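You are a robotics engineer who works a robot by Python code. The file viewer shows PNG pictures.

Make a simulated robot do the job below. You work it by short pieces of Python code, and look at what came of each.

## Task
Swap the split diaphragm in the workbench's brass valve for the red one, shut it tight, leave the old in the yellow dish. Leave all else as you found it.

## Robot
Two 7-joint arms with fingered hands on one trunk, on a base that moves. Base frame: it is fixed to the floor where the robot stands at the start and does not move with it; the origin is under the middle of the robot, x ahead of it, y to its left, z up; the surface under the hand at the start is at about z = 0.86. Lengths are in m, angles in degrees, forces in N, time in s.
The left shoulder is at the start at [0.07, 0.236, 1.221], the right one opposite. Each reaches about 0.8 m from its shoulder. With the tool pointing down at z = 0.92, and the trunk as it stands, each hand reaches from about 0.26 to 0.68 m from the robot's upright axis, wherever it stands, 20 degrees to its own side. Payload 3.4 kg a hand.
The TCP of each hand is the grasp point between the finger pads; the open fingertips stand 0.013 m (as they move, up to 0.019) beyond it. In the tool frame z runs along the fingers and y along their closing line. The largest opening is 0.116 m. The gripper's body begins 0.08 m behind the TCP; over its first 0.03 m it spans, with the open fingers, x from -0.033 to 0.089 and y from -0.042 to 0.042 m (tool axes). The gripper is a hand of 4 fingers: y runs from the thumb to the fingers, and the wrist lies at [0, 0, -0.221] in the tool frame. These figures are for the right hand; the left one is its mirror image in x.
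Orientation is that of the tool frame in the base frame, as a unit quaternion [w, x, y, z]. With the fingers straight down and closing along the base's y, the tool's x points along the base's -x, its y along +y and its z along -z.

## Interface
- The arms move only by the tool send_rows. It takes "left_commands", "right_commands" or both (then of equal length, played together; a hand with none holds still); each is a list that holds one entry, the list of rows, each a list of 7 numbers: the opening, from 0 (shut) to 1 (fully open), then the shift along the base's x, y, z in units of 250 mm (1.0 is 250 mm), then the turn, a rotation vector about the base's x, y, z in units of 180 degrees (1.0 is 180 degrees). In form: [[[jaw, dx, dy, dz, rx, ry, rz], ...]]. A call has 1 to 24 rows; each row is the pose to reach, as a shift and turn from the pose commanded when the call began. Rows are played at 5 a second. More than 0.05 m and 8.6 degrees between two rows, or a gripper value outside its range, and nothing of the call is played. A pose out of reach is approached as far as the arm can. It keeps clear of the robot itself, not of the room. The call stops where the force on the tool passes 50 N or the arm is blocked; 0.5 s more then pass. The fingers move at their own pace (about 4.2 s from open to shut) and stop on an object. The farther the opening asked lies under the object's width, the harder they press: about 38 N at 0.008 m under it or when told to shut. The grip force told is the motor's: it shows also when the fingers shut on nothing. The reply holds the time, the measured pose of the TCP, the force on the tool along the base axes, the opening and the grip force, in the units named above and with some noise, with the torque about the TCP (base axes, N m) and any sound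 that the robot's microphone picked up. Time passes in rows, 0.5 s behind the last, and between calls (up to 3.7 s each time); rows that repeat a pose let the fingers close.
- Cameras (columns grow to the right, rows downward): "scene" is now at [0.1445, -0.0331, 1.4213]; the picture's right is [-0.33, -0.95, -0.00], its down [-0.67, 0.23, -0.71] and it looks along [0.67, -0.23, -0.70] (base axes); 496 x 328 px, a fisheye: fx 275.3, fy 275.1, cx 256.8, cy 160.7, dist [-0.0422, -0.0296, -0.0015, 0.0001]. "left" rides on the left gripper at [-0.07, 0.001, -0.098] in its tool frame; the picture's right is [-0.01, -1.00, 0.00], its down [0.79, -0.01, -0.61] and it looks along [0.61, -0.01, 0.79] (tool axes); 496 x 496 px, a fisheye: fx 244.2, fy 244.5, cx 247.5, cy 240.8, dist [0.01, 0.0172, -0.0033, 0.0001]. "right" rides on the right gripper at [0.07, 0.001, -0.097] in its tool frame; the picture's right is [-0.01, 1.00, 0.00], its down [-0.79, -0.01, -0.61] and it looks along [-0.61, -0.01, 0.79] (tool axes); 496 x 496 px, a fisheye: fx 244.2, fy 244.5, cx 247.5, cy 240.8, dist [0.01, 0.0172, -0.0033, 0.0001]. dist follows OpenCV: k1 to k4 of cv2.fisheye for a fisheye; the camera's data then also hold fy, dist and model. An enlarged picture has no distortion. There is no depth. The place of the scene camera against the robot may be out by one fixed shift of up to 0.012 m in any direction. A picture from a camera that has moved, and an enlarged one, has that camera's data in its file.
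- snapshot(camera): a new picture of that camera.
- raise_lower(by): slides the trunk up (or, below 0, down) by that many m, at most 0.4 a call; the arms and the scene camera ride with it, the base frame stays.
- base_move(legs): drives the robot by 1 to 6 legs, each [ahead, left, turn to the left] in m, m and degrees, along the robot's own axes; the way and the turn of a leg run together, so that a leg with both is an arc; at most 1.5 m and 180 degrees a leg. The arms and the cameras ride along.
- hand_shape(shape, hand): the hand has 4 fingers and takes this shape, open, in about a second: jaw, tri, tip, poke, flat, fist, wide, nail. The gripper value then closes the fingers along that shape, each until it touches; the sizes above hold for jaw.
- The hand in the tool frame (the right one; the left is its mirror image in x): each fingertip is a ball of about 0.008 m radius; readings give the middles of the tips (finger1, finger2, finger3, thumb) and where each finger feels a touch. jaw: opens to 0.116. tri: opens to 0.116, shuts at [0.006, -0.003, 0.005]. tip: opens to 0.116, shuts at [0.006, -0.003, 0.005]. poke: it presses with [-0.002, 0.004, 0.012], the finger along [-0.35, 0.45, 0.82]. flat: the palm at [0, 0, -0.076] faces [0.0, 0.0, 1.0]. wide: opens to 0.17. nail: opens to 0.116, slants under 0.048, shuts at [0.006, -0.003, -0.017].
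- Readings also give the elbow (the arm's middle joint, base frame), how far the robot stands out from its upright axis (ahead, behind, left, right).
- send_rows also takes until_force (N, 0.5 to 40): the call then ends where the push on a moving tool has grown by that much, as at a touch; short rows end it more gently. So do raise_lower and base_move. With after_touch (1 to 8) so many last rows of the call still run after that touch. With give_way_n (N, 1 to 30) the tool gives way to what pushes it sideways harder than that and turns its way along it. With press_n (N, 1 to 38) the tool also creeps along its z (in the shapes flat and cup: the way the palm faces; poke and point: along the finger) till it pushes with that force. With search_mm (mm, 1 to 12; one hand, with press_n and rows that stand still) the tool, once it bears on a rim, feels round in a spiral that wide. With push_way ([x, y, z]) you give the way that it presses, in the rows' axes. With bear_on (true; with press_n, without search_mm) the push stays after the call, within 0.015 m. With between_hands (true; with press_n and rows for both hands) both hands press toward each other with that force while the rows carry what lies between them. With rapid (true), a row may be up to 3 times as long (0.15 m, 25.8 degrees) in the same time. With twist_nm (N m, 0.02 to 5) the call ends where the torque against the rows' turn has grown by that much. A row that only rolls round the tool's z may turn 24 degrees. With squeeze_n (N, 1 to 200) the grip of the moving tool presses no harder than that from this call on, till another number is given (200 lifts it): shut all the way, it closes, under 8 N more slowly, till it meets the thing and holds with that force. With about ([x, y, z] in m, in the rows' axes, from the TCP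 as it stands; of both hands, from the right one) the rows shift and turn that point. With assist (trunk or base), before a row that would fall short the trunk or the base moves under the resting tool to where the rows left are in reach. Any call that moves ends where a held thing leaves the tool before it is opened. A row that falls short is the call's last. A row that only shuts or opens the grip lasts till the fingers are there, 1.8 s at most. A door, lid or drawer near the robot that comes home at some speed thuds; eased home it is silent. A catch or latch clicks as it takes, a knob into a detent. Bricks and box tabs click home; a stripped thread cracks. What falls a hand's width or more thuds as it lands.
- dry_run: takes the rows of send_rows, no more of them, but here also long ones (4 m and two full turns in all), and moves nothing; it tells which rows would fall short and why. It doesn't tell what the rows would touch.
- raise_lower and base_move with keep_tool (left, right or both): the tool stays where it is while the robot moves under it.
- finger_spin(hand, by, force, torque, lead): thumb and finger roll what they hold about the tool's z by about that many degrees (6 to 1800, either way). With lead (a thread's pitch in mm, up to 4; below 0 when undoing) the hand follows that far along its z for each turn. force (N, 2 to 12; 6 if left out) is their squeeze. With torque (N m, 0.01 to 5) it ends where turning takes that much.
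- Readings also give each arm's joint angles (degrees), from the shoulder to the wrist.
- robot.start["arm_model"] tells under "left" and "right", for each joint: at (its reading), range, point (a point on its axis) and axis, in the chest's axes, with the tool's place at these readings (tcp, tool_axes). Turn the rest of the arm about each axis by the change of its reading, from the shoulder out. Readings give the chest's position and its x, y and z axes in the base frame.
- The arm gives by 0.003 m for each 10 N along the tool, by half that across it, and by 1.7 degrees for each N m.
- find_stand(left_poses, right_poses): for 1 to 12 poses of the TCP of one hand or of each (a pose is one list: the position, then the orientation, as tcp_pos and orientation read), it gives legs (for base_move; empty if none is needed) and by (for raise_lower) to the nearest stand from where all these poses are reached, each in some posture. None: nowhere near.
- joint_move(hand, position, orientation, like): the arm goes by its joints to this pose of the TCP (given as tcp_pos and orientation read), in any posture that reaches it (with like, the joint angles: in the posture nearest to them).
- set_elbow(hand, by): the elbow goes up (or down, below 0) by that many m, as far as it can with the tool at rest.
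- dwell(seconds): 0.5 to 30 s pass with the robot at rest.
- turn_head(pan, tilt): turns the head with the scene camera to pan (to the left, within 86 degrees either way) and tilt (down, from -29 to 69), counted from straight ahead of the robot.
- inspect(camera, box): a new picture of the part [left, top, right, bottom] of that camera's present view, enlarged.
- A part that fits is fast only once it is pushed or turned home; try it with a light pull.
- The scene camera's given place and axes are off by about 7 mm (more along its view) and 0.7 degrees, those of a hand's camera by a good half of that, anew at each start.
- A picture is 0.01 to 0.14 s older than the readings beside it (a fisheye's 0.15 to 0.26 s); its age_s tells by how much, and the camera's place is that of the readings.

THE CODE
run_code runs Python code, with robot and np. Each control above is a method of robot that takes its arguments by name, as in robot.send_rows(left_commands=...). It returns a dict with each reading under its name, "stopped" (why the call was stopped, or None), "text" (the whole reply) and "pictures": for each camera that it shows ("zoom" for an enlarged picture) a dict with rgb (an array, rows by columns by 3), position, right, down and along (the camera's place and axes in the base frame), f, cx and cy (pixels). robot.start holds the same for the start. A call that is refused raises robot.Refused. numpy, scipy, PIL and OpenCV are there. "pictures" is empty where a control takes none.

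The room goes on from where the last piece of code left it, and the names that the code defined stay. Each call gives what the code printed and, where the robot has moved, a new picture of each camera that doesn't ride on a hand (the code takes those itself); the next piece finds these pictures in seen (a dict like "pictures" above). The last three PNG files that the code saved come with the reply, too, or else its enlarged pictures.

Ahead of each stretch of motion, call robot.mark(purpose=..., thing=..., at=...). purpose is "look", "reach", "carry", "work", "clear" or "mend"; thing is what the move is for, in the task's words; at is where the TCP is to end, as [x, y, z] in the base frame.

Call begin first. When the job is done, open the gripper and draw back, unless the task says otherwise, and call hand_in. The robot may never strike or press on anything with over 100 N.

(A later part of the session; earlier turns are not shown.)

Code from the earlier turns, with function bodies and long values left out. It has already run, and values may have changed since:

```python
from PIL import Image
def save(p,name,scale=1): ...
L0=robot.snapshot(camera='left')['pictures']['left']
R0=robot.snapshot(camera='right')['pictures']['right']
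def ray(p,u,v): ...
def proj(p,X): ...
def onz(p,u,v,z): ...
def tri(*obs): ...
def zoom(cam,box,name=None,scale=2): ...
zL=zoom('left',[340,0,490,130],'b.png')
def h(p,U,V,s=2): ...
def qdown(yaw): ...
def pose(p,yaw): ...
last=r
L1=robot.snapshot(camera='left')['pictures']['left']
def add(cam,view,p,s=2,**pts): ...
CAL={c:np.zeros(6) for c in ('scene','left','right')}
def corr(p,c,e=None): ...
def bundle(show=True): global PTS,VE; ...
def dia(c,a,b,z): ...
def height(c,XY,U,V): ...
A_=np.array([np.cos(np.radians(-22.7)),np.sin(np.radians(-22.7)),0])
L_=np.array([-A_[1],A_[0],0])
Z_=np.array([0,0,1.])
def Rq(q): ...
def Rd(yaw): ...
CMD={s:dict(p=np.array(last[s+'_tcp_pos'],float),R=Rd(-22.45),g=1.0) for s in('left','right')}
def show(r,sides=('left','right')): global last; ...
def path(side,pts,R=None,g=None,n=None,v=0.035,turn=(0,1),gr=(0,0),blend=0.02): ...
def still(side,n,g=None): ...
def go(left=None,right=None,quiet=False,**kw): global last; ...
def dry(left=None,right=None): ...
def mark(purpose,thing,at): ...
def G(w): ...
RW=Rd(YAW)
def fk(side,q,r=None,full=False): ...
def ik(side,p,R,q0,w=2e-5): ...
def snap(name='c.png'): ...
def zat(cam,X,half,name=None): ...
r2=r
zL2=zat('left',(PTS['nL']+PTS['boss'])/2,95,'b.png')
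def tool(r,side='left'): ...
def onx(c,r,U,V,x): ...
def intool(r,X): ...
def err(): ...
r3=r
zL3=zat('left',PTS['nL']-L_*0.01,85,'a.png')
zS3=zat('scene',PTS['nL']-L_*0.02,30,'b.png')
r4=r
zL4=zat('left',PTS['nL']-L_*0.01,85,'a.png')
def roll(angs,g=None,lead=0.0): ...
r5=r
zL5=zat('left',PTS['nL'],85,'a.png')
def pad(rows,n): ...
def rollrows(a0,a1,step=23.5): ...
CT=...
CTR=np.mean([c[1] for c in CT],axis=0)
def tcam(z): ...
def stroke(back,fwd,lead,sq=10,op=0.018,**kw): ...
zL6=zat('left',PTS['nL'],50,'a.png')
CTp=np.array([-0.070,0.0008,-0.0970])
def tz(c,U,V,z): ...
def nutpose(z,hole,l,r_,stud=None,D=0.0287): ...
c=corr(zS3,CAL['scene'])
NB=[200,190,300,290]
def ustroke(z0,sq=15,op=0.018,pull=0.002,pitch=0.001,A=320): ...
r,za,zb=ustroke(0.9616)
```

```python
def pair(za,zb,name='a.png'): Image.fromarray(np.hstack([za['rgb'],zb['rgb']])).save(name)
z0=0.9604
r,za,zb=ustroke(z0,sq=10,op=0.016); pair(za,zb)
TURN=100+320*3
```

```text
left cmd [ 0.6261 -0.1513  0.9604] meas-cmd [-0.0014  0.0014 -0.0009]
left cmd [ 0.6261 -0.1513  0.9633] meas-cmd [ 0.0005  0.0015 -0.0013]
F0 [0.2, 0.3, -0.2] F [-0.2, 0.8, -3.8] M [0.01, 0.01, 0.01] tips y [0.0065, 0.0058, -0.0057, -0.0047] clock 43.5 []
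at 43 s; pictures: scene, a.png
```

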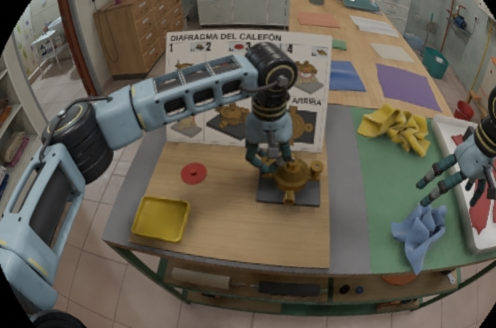

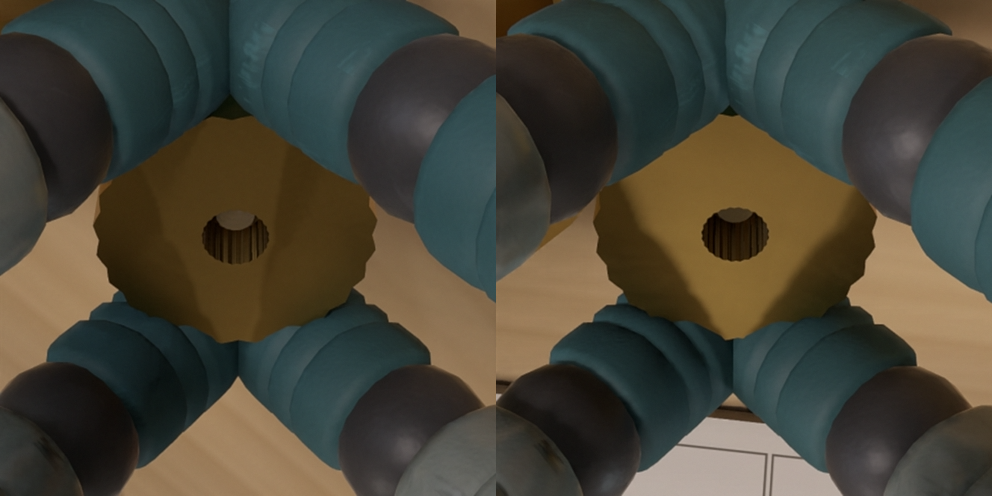

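```python
for i in range(5):
    z0+=0.00089
    r,za,zb=ustroke(z0,sq=10,op=0.016); TURN+=320
    if r['stopped'] or r['left_force'][2]>-1.8: break
pair(za,zb); print(TURN,z0)
zS8=zat('scene',PTS['nL'],24,'b.png'); zR8=zat('right',PTS['nL'],30,'c.png')
```

```text
left cmd [ 0.6261 -0.1513  0.9613] meas-cmd [-0.0019  0.0002 -0.0009]
left cmd [ 0.6261 -0.1513  0.9642] meas-cmd [-0.0019  0.0018 -0.0016]
F0 [1.3, -1.9, 0.1] F [0.8, -1.4, -2.9] M [0.01, -0.04, -0.04] tips y [0.005, 0.0068, -0.0057, -0.006] clock 53.6 []
left cmd [ 0.6261 -0.1513  0.9622] meas-cmd [-0.0018  0.002   0.0005]
left cmd [ 0.6261 -0.1513  0.9651] meas-cmd [-0.0014  0.0012  0.0014]
F0 [0.9, -0.4, 1.6] F [0.0, 1.2, -0.5] M [0.01, 0.0, -0.01] tips y [0.0067, 0.0056, -0.0064, -0.0051] clock 62.7 []
1700 0.9621799999999999
at 63 s; pictures: scene, a.png, b.png, c.png
```

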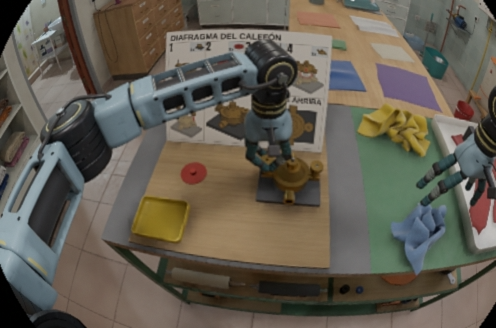

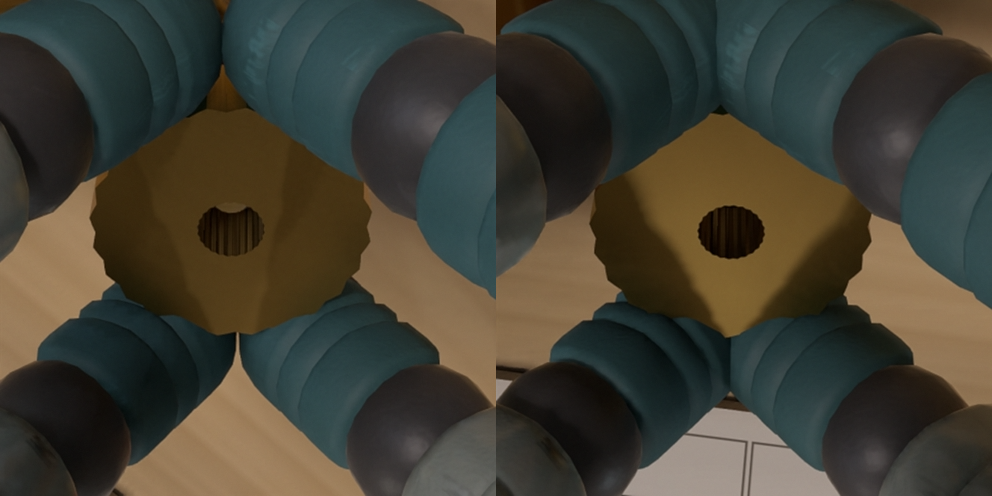

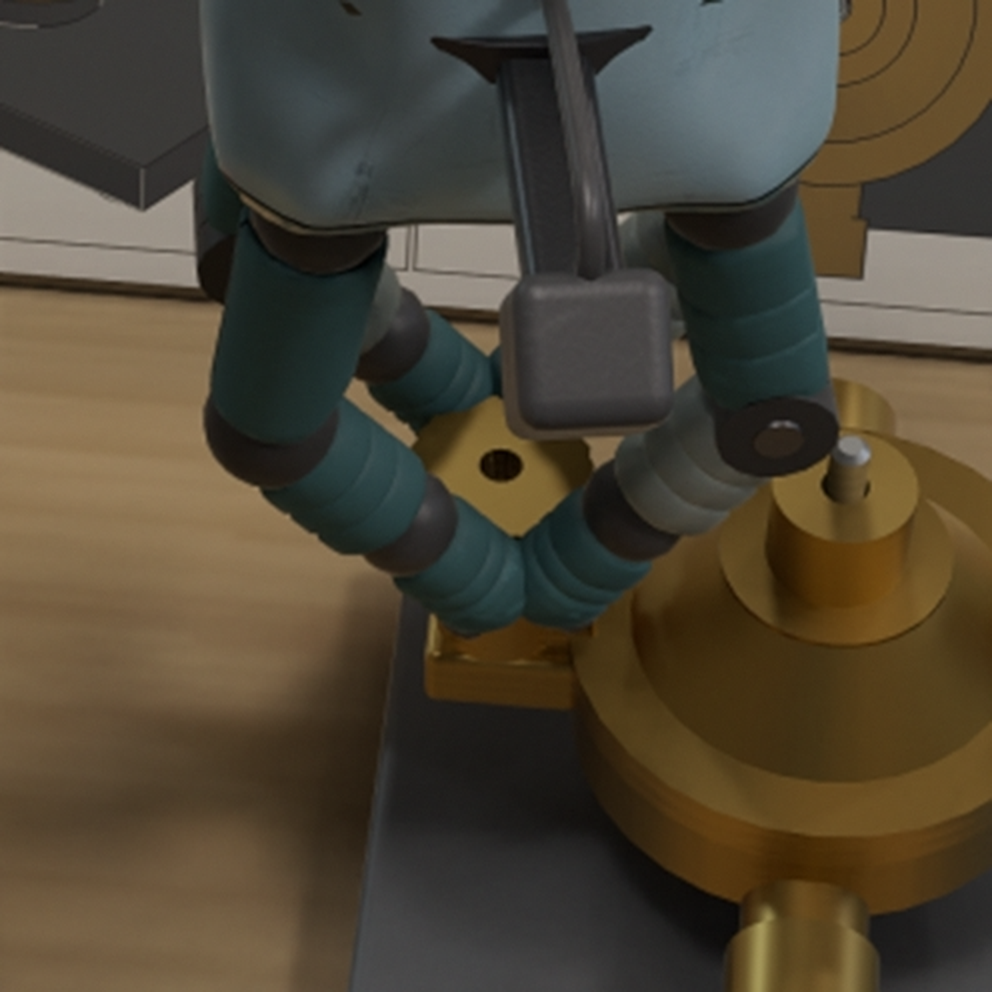

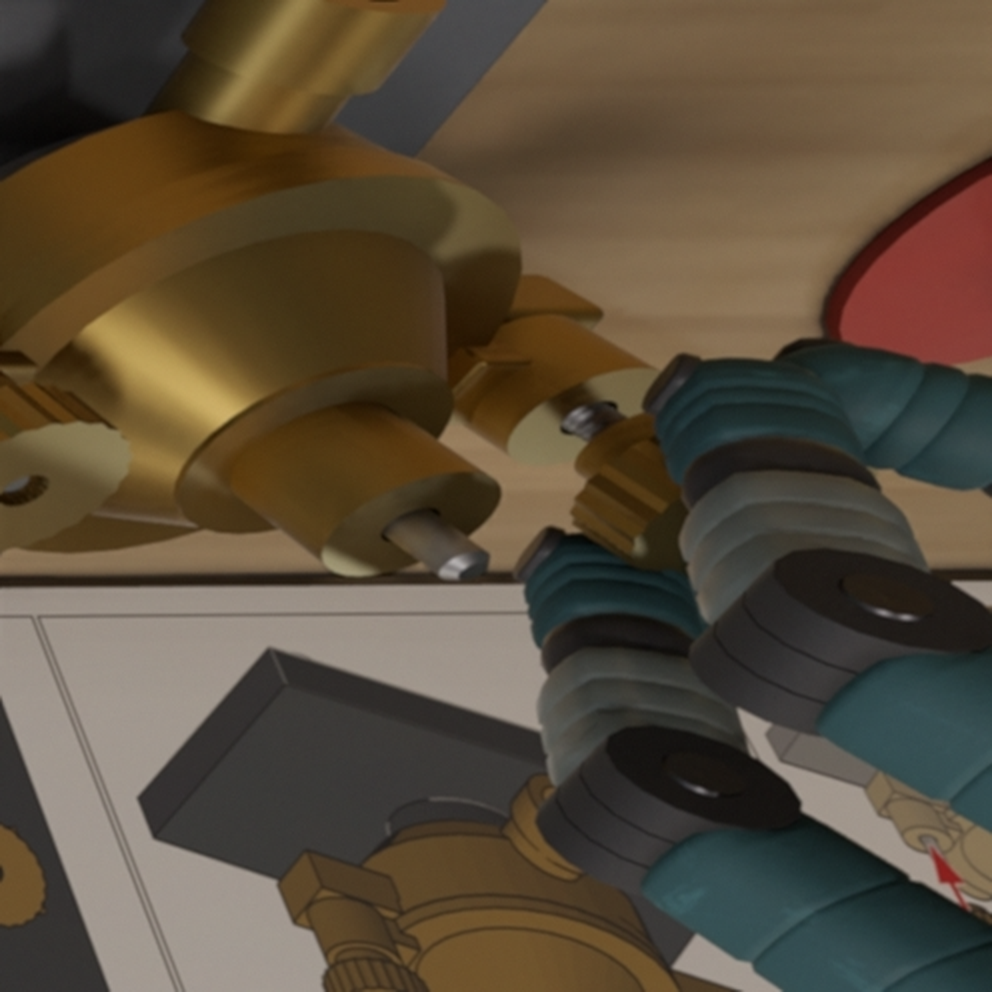

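```python
OFF=np.array([0.0015,-0.0014,0])
V=(PTS['nL']+PTS['nR'])/2; V[2]=0
def B(a,l,z): return V+A_*a+L_*l+Z_*z
NLc=np.array([0.6261,-0.1513,0]); NRc=NLc+(PTS['nR']-PTS['nL'])*np.array([1,1,0])
parkL=B(-0.125,0.005,0.881)+OFF
mark('carry','left nut of the brass valve',parkL)
r=go(left=path('left',[CMD['left']['p']+Z_*0.016],n=4),until_force=4)
if not r['stopped']:
    p=CMD['left']['p']
    r=go(left=path('left',[p+Z_*0.015,np.r_[parkL[:2],0.99],parkL+Z_*0.012],R=RW,blend=0.05,n=16))
    r9=r; L9=snap('a.png'); zL9=zoom('left',NB,'b.png',1); zR9=zat('right',parkL,40,'c.png')
```

```text
clock: 64.6
left_tcp_pos: [0.6252, -0.1493, 0.9795]
left_orientation: [-0.002, 0.994, -0.111, -0.001]
left_force: [0.0, -0.2, 0.4]
left_moment: [0.02, 0.02, 0.01]
left_opening: 0.0003
left_finger_force: 7.2
left_fingertips: [[-0.0184, 0.0067, 0.0039], [0.0191, 0.0056, 0.0036], [0.0191, -0.0064, 0.0034], [-0.0189, -0.0051, 0.0041]]
left_touch: [-, -, [0.0151, -0.0025, 0.004], [-0.0163, -0.0015, 0.0047]]
left_joint angles: [82.8, 15.6, -82.8, 76.9, -98.0, 93.6, 160.4]
left joints allow a turn about the tool's z of: [330.0, -10.0]
trunk travel left (down, up): [-0.727, 0.213]
STOPPED: None
left cmd [ 0.6261 -0.1513  0.9811] meas-cmd [-0.0009  0.002  -0.0016]
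clock: 68.4
left_tcp_pos: [0.4915, -0.1454, 0.8914]
left_orientation: [-0.001, -0.554, 0.832, 0.002]
left_force: [-0.1, -0.6, -0.6]
left_moment: [-0.02, -0.01, 0.02]
left_opening: 0.0003
left_finger_force: 7.3
left_fingertips: [[-0.019, 0.0068, 0.005], [0.0191, 0.0056, 0.0036], [0.0191, -0.0064, 0.0034], [-0.0189, -0.0051, 0.0041]]
left_touch: [-, -, [0.0164, -0.0031, 0.0048], -]
left_joint angles: [76.3, 15.8, -94.6, 99.2, -104.4, 84.0, 84.5]
left joints allow a turn about the tool's z of: [250.0, -90.0]
trunk travel left (down, up): [-0.727, 0.213]
STOPPED: None
left cmd [ 0.4921 -0.1468  0.893 ] meas-cmd [-0.0006  0.0014 -0.0016]
at 68 s; pictures: scene, a.png, b.png, c.png
```

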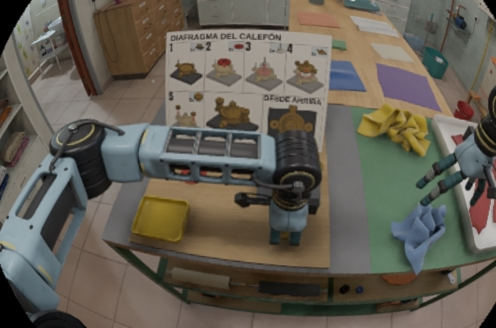

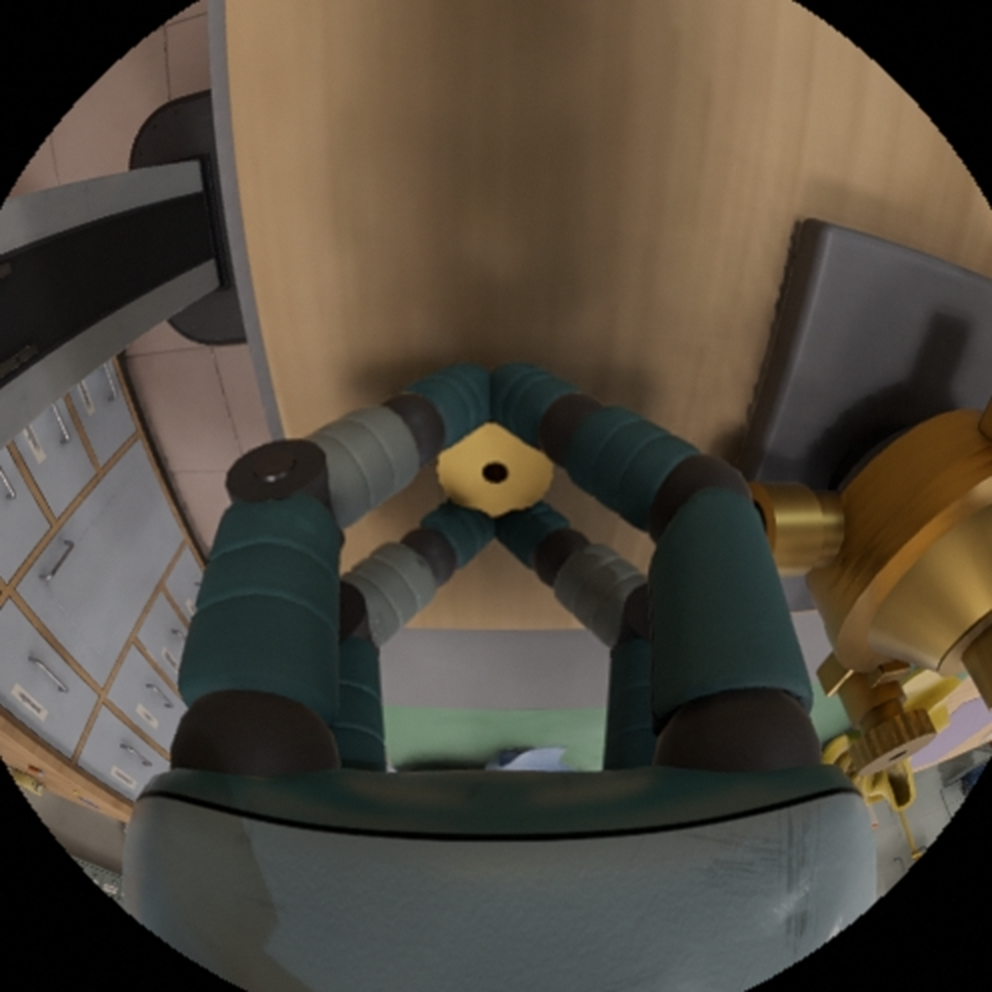

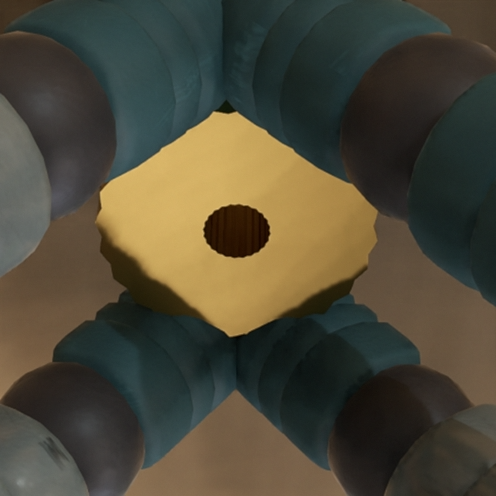

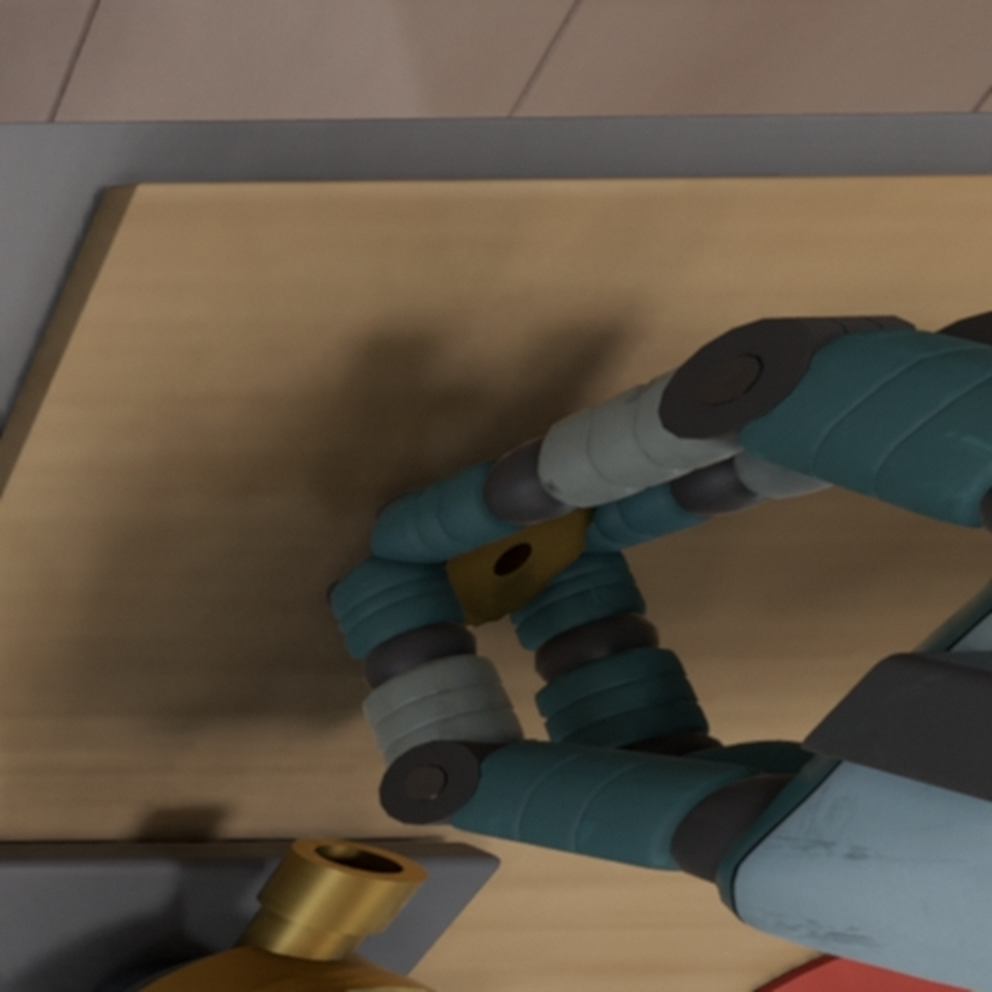

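```python
def down(d,step=0.002,**kw):
    n=int(np.ceil(abs(d)/step)); c=CMD['left']; p0=c['p'].copy()
    rows=[[float(c['g']),0,0,float(-d*(i+1)/n/0.25),0,0,0] for i in range(n)]
    return go(left=rows,**kw)
r=down(0.018,until_force=1.5)
r=go(left=still('left',1,G(0.017))); r10=r
zL10=zoom('left',NB,'b.png',1)
```

```text
clock: 70.2
left_tcp_pos: [0.4901, -0.1446, 0.8846]
left_orientation: [-0.001, -0.554, 0.832, 0.002]
left_force: [-0.3, 0.5, 0.6]
left_moment: [0.0, -0.01, 0.01]
left_opening: 0.0003
left_finger_force: 8.2
left_fingertips: [[-0.019, 0.0068, 0.005], [0.0191, 0.0056, 0.0036], [0.0191, -0.0064, 0.0034], [-0.0189, -0.0051, 0.0041]]
left_joint angles: [75.6, 15.5, -95.2, 98.7, -105.2, 83.4, 84.5]
left joints allow a turn about the tool's z of: [250.0, -90.0]
trunk travel left (down, up): [-0.727, 0.213]
stopped in row 6 (left hand): the force on the tool changed by as much as was asked; the commanded pose now lies on the row's line, as far along as the tool got
STOPPED: stopped in row 6 (left hand): the force on the tool changed by as much as was asked; the commanded pose now lies on the row's line, as far along as the tool got
left cmd [ 0.4901 -0.1446  0.8846] meas-cmd [0. 0. 0.]
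clock: 71.7
left_tcp_pos: [0.4902, -0.1446, 0.8844]
left_orientation: [-0.001, -0.555, 0.832, 0.002]
left_force: [-0.1, -0.2, 0.6]
left_mean force: [-0.3, 0.2, 0.36]
left_moment: [0.01, 0.03, 0.02]
left_opening: 0.0149
left_finger_force: 7.2
left_fingertips: [[-0.0188, 0.0065, 0.0019], [0.0189, 0.0062, 0.0005], [0.0185, -0.0078, 0.0005], [-0.0196, -0.0104, 0.0022]]
left_touch: [[-0.0132, 0.0029, 0.0007], -, [0.0139, -0.0062, 0.001], [-0.0134, -0.0093, 0.0019]]
left_joint angles: [75.6, 15.5, -95.2, 98.7, -105.2, 83.3, 84.5]
left joints allow a turn about the tool's z of: [250.0, -90.0]
trunk travel left (down, up): [-0.727, 0.213]
STOPPED: None
left cmd [ 0.4901 -0.1446  0.8846] meas-cmd [ 0.0001  0.     -0.0002]
at 72 s; pictures: scene, b.png
```

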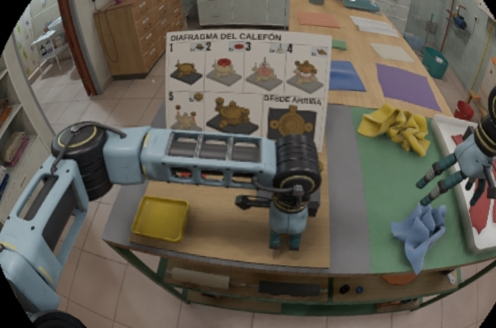

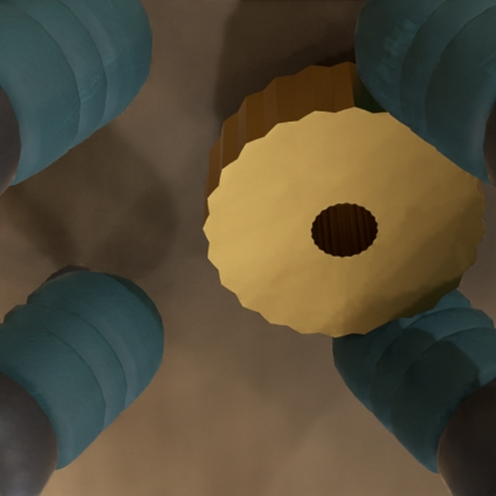

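```python
L10=snap('a.png'); zL10b=zoom('left',[175,165,335,305],'b.png'); zR10=zat('right',parkL,30,'c.png')
print(nutpose(zL10,(2*344.5,2*230),(2*204,2*230),(2*486,2*230)))
```

```text
(array([ 0.0002, -0.0111, -0.0017]), None)
at 72 s; pictures: a.png, b.png, c.png
```

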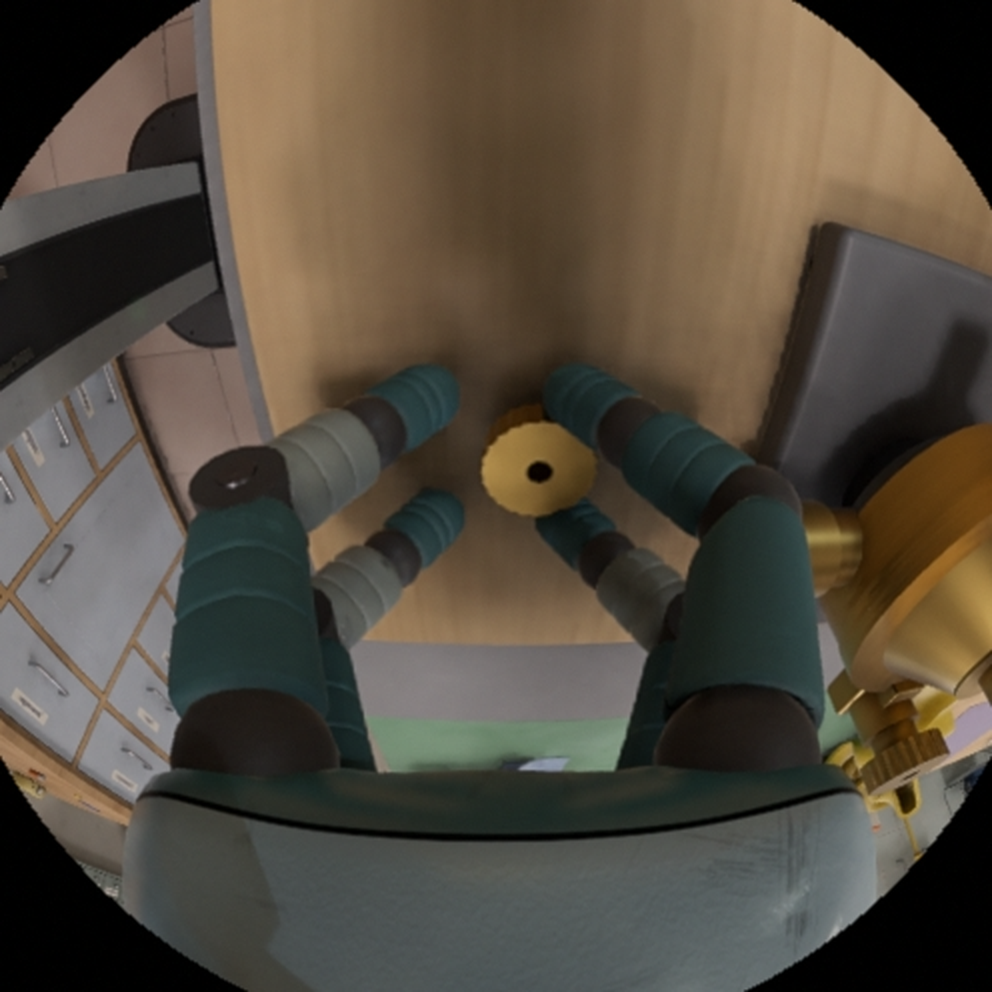

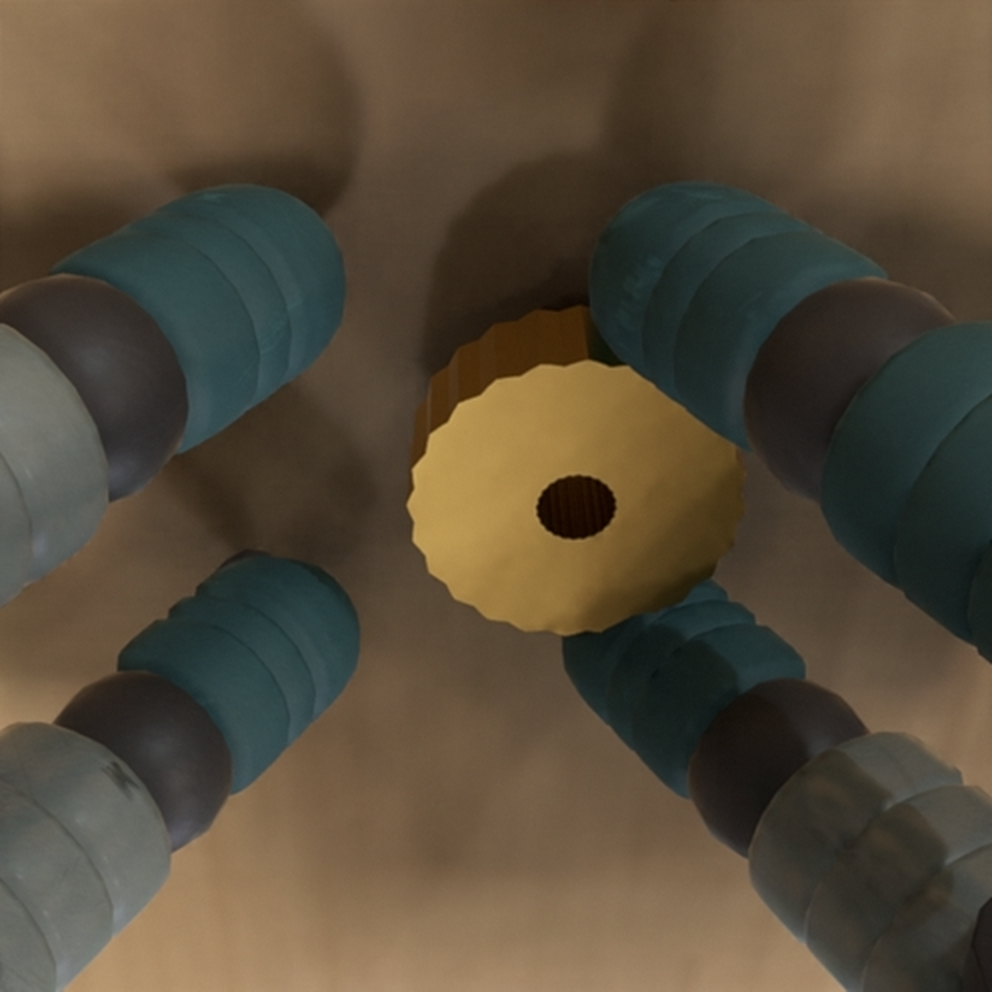

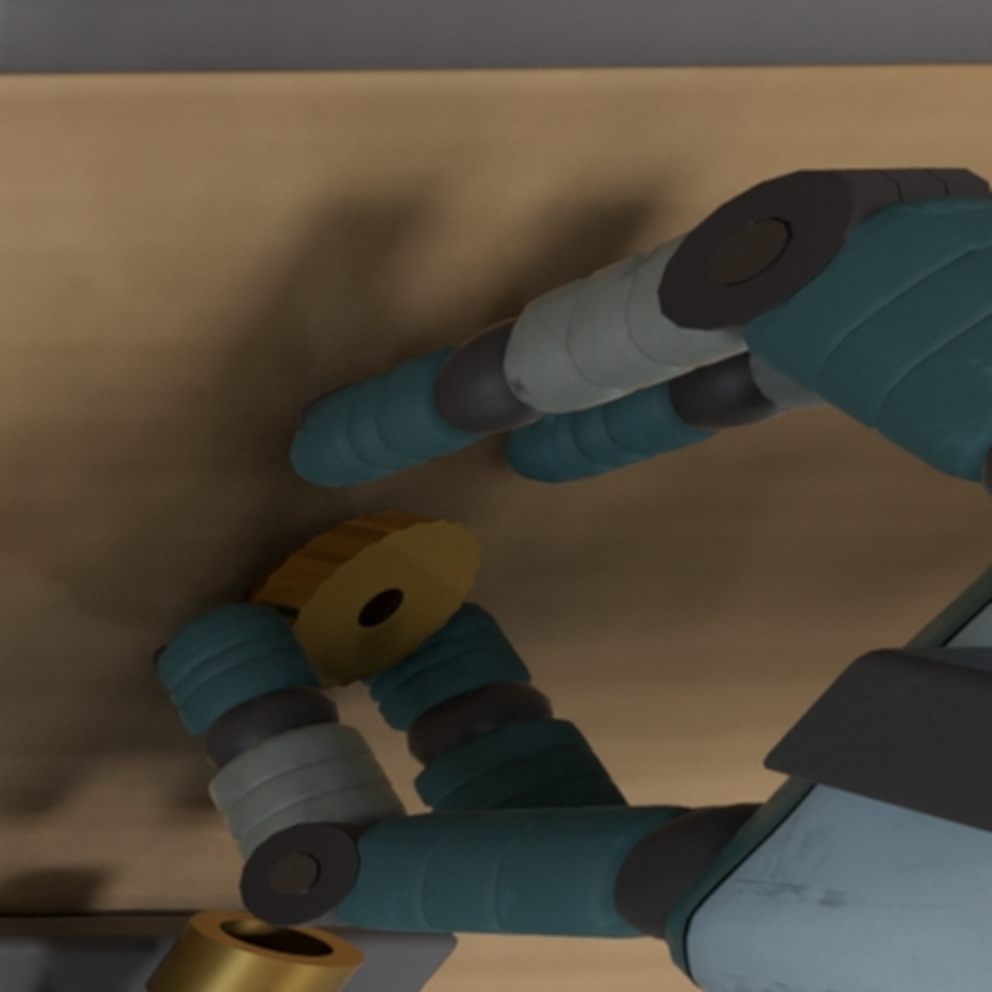

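```python
K=onz(*h(corr(zR9,CAL['right']),139,184),0.869); print(K)
k1=zat('scene',K,20,'a.png'); k2=zat('right',K,20,'b.png'); k3=zoom('left',[300,95,440,235],'c.png')
```

```text
[ 0.3909 -0.2139  0.869 ]
at 72 s; pictures: a.png, b.png, c.png
```

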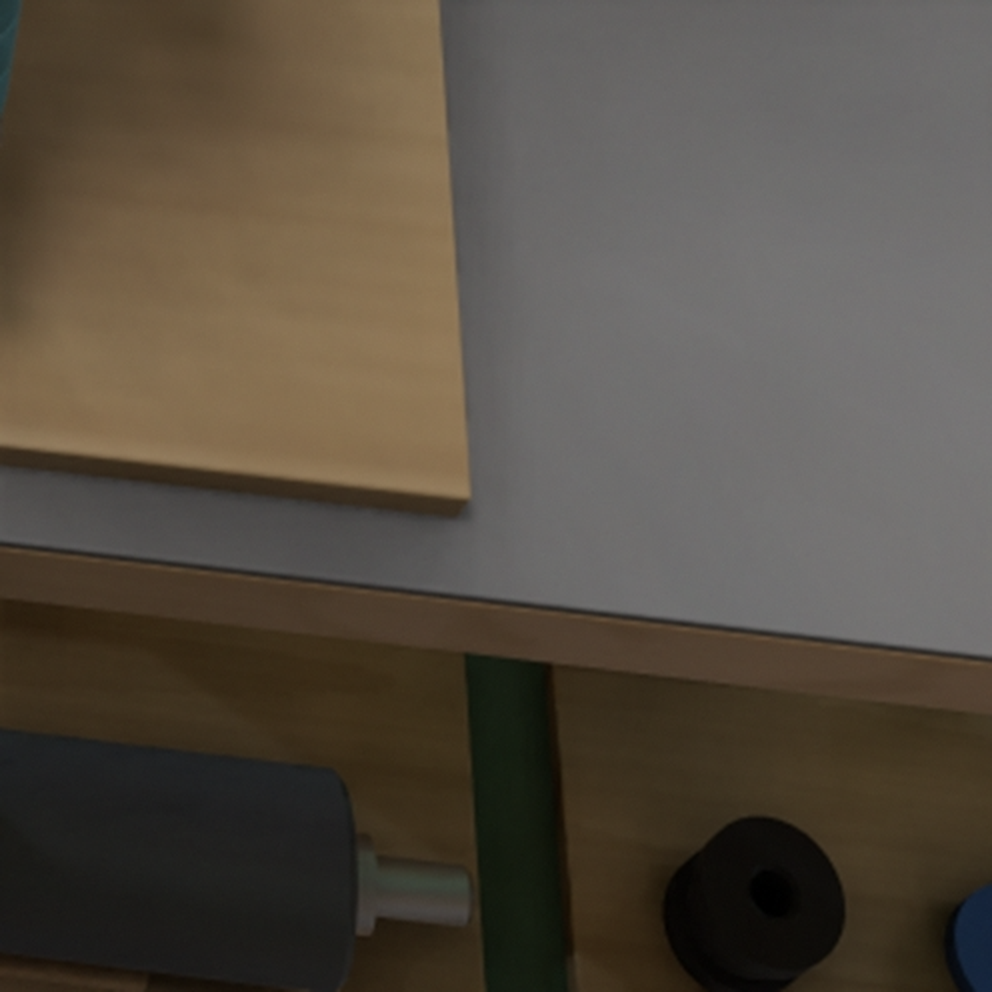

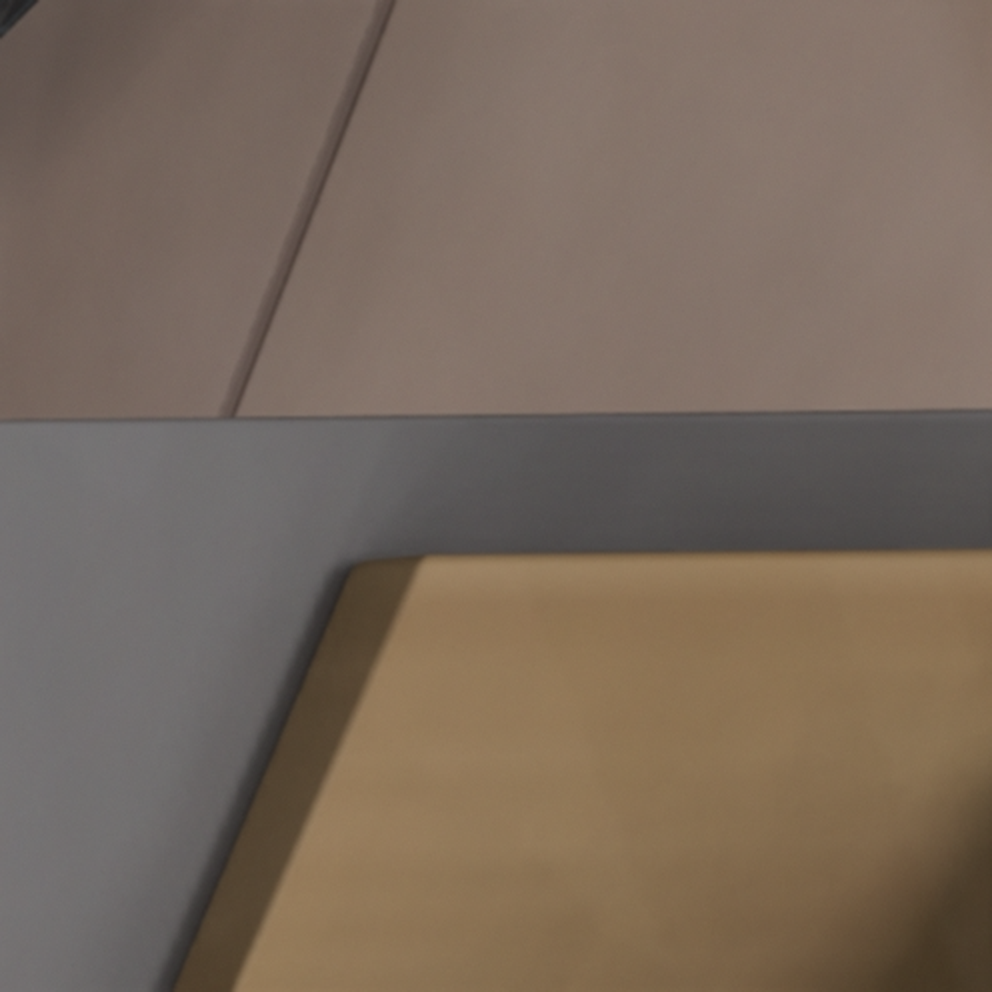

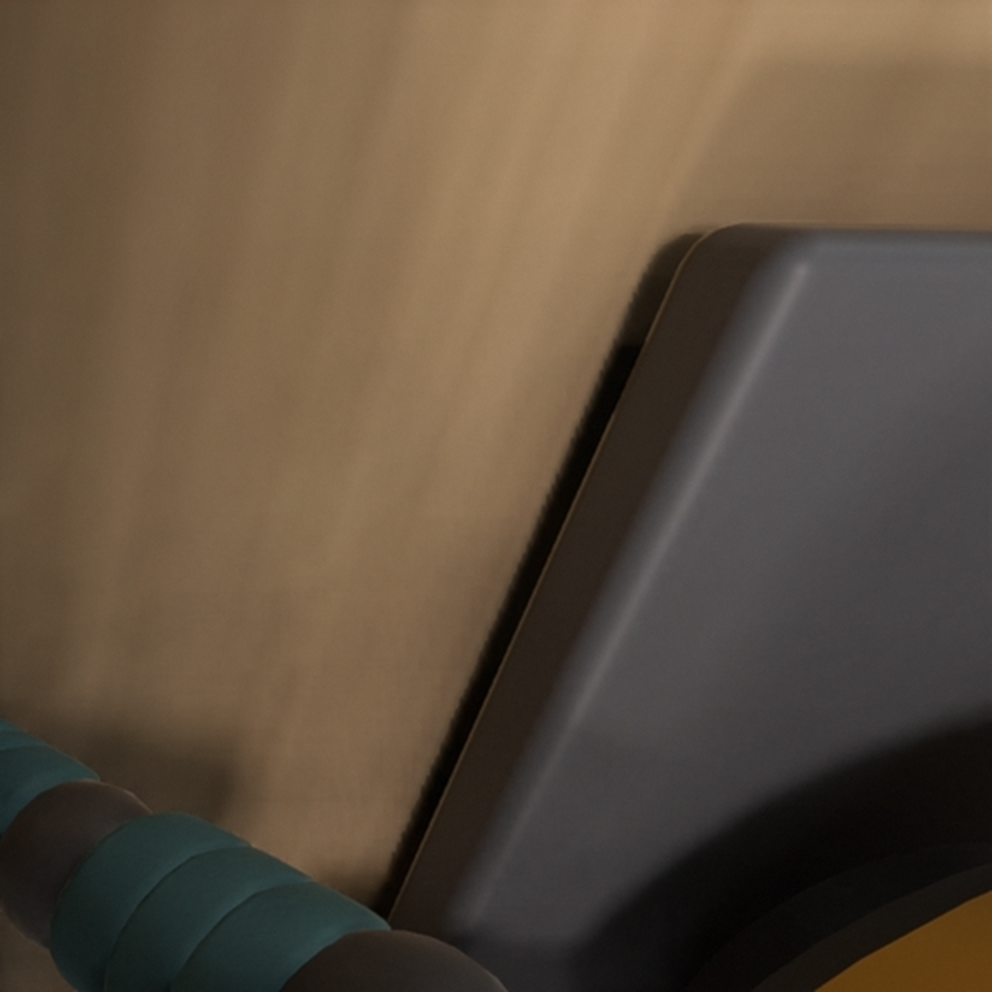

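```python
add('scene','S10',k1,corner=(470,499)); add('right','R10',k2,corner=(425,556)); add('left','L1',L1,corner=(633,467)); add('left','L0',L0,corner=(771,393)) if False else None
add('right','R0',R0,corner=(1668-992,271))
bundle()
for P_ in (L9,L10):
    c=corr(P_,CAL['left']); o,d=ray(*h(c,500,629 if P_ is L9 else 644)); t=((PTS['corner']-o)@L_)/(d@L_); print(o+t*d)
```

```text
cost 17.74615010894318 stand [-0.0014  0.0012  0.0001]
scene [ 0.0003 -0.0015  0.0076 -0.0043 -0.0101  0.0027] [0.0024 0.0019 0.0019 0.0031 0.0043 0.0029]
left [-0.0004  0.0001 -0.0013 -0.0017  0.0046 -0.0001] [0.0004 0.0004 0.0007 0.0026 0.0026 0.0026]
right [ 0.001  -0.0001  0.0004 -0.0026 -0.0022  0.0017] [0.0015 0.0014 0.0012 0.0038 0.003  0.0026]
boss [ 0.6042 -0.1981  0.9677] [0.0004 0.0006 0.0008]
cardi [ 0.6862 -0.3117  0.8792] [0.001  0.0015 0.0015]
corner [ 0.3907 -0.2138  0.8668] [0.001  0.0009 0.0013]
nL [ 0.6245 -0.1496  0.9596] [0.0004 0.0005 0.0009]
nR [ 0.5839 -0.2467  0.9597] [0.0005 0.0007 0.0008]
pin [ 0.6043 -0.1981  0.977 ] [0.0004 0.0006 0.0008]
red [0.7098 0.013  0.8822] [0.0009 0.0009 0.0014]
[ 0.4544 -0.2404  0.8673]
[ 0.4543 -0.2404  0.8686]
at 72 s; pictures: none, as the robot has not moved
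```

```python
p=CMD['left']['p']
mark('mend','left nut of the brass valve',p+A_*0.012-Z_*0.003)
r=go(left=path('left',[p+A_*0.002-Z_*0.002,p+A_*0.012-Z_*0.0035],n=6,blend=0.001),until_force=14); r11=r
zL11=zoom('left',[175,165,335,305],'b.png')
```

```text
clock: 73.5
left_tcp_pos: [0.5002, -0.1494, 0.8832]
left_orientation: [0.0, -0.555, 0.832, 0.001]
left_force: [-1.6, -0.3, 3.2]
left_moment: [0.03, -0.07, 0.01]
left_opening: 0.0173
left_finger_force: 0.0
left_fingertips: [[-0.0192, 0.0172, 0.0045], [0.0193, 0.0174, 0.0051], [0.0196, -0.0154, 0.004], [-0.0192, -0.0171, 0.0049]]
left_touch: [-, -, -, [-0.0167, -0.0177, 0.014]]
left_joint angles: [75.6, 14.9, -95.0, 96.1, -104.9, 83.0, 82.5]
left joints allow a turn about the tool's z of: [250.0, -90.0]
trunk travel left (down, up): [-0.727, 0.213]
stopped in row 6 (left hand): the held thing left the tool; the commanded pose is now the measured one
STOPPED: stopped in row 6 (left hand): the held thing left the tool; the commanded pose is now the measured one
left cmd [ 0.5002 -0.1494  0.8832] meas-cmd [0. 0. 0.]
at 74 s; pictures: scene, b.png
```

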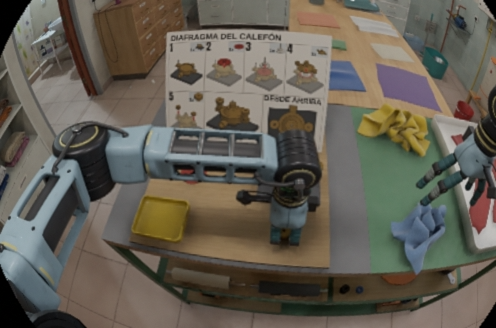

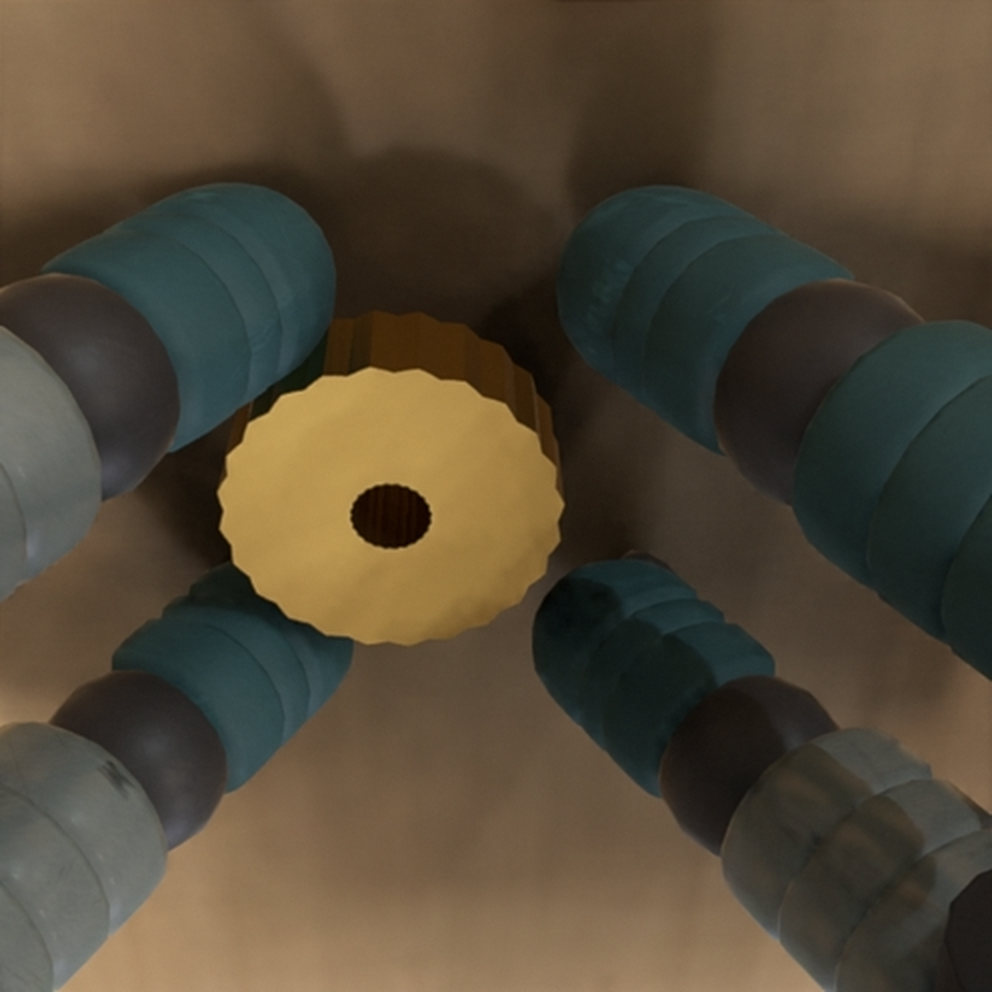

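```python
X,_=nutpose(zL11,(391,516),(218,505),(565,510)); p,R=tool(r11); NUTL=p+R.apply(X); print('parked left nut',X,NUTL)
def withyaw(rows,ang,turn=(0,1)):
    n=len(rows); tt=np.linspace(0,1,201); vel=np.minimum(1,np.minimum(tt,1-tt)/0.15); e=np.cumsum(vel); e=(e-e[0])/(e[-1]-e[0])
    for i,w in enumerate(rows): w[4:]=[0,0,float(ang*np.interp(np.clip(((i+1)/n-turn[0])/(turn[1]-turn[0]),0,1),tt,e)/180)]
    return rows
p=CMD['left']['p']
mark('clear','left nut of the brass valve',p+Z_*0.025-A_*0.003)
r=go(left=path('left',[p+Z_*0.004-A_*0.003,p+Z_*0.025-A_*0.003],g=G(0.022),n=4,blend=0.003),quiet=True)
zL12=zoom('left',[165,120,335,290],'a.png',1); r12=r
tgt=np.r_[PTS['nR'][:2],0.958]
mark('reach','right nut of the brass valve',tgt)
p=CMD['left']['p']
rows=withyaw(path('left',[np.r_[p[:2],1.01],np.r_[tgt[:2],1.01],np.r_[tgt[:2],0.983]],n=16,blend=0.05),-205,(0.2,1))
dry(left=rows)
try:
    r=go(left=rows); r13=r
    zL13=zoom('left',[165,130,335,300],'b.png')
except robot.Refused as e: print(e)
```

```text
parked left nut [-0.0004  0.0045 -0.0039] [ 0.4962 -0.1472  0.8871]
left cmd [ 0.4974 -0.1482  0.9082] meas-cmd [ 0.0001  0.0012 -0.0009]
every row is in reach
left fingertips at the last pose, as now bent (base frame): [[0.583, -0.274, 0.977], [0.611, -0.248, 0.977], [0.586, -0.22, 0.978], [0.558, -0.246, 0.977]]
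row 5 steps farther than a row can; nothing moved
at 75 s; pictures: scene, a.png
```

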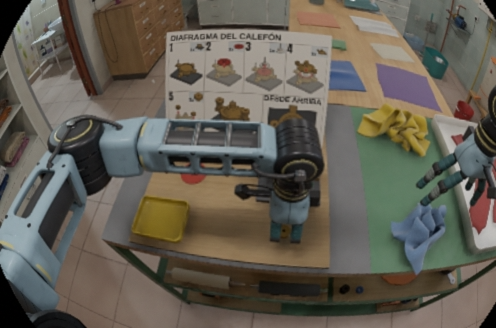

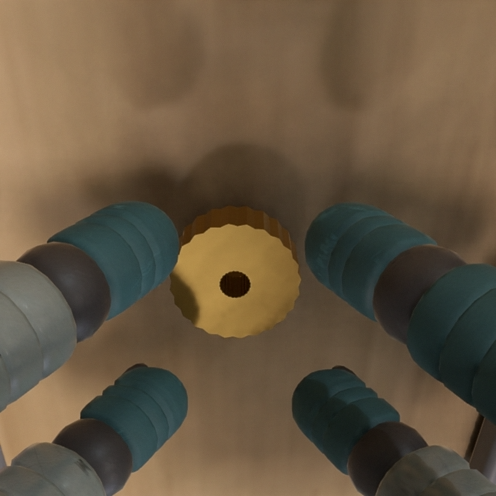

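```python
def linyaw(rows,ang):
    n=len(rows); w_=np.ones(n); w_[0]=w_[-1]=0.6; e=np.cumsum(w_)/w_.sum()
    for w,k in zip(rows,e): w[4:]=[0,0,float(ang*k/180)]
    return rows
rows=linyaw(path('left',[np.r_[p[:2],1.01],np.r_[tgt[:2],1.01],np.r_[tgt[:2],0.983]],n=24,blend=0.05),-195)
r=go(left=rows); r13=r
zL13=zoom('left',[165,130,335,300],'b.png'); zS13=zat('scene',PTS['nR'],30,'c.png')
```

```text
clock: 80.3
left_tcp_pos: [0.585, -0.2466, 0.9812]
left_orientation: [0.0, 0.898, 0.441, 0.0]
left_force: [0.3, 0.1, 0.5]
left_moment: [-0.01, 0.0, -0.02]
left_opening: 0.0219
left_finger_force: 0.0
left_fingertips: [[-0.019, 0.0184, 0.0059], [0.0189, 0.0191, 0.004], [0.0191, -0.019, 0.0032], [-0.0189, -0.0183, 0.0052]]
left_joint angles: [87.9, -6.2, -89.9, 54.6, -92.0, 89.0, -134.5]
left joints allow a turn about the tool's z of: [30.0, -310.0]
trunk travel left (down, up): [-0.727, 0.213]
STOPPED: None
left cmd [ 0.5839 -0.2467  0.983 ] meas-cmd [ 0.0011  0.0001 -0.0018]
at 80 s; pictures: scene, b.png, c.png
```

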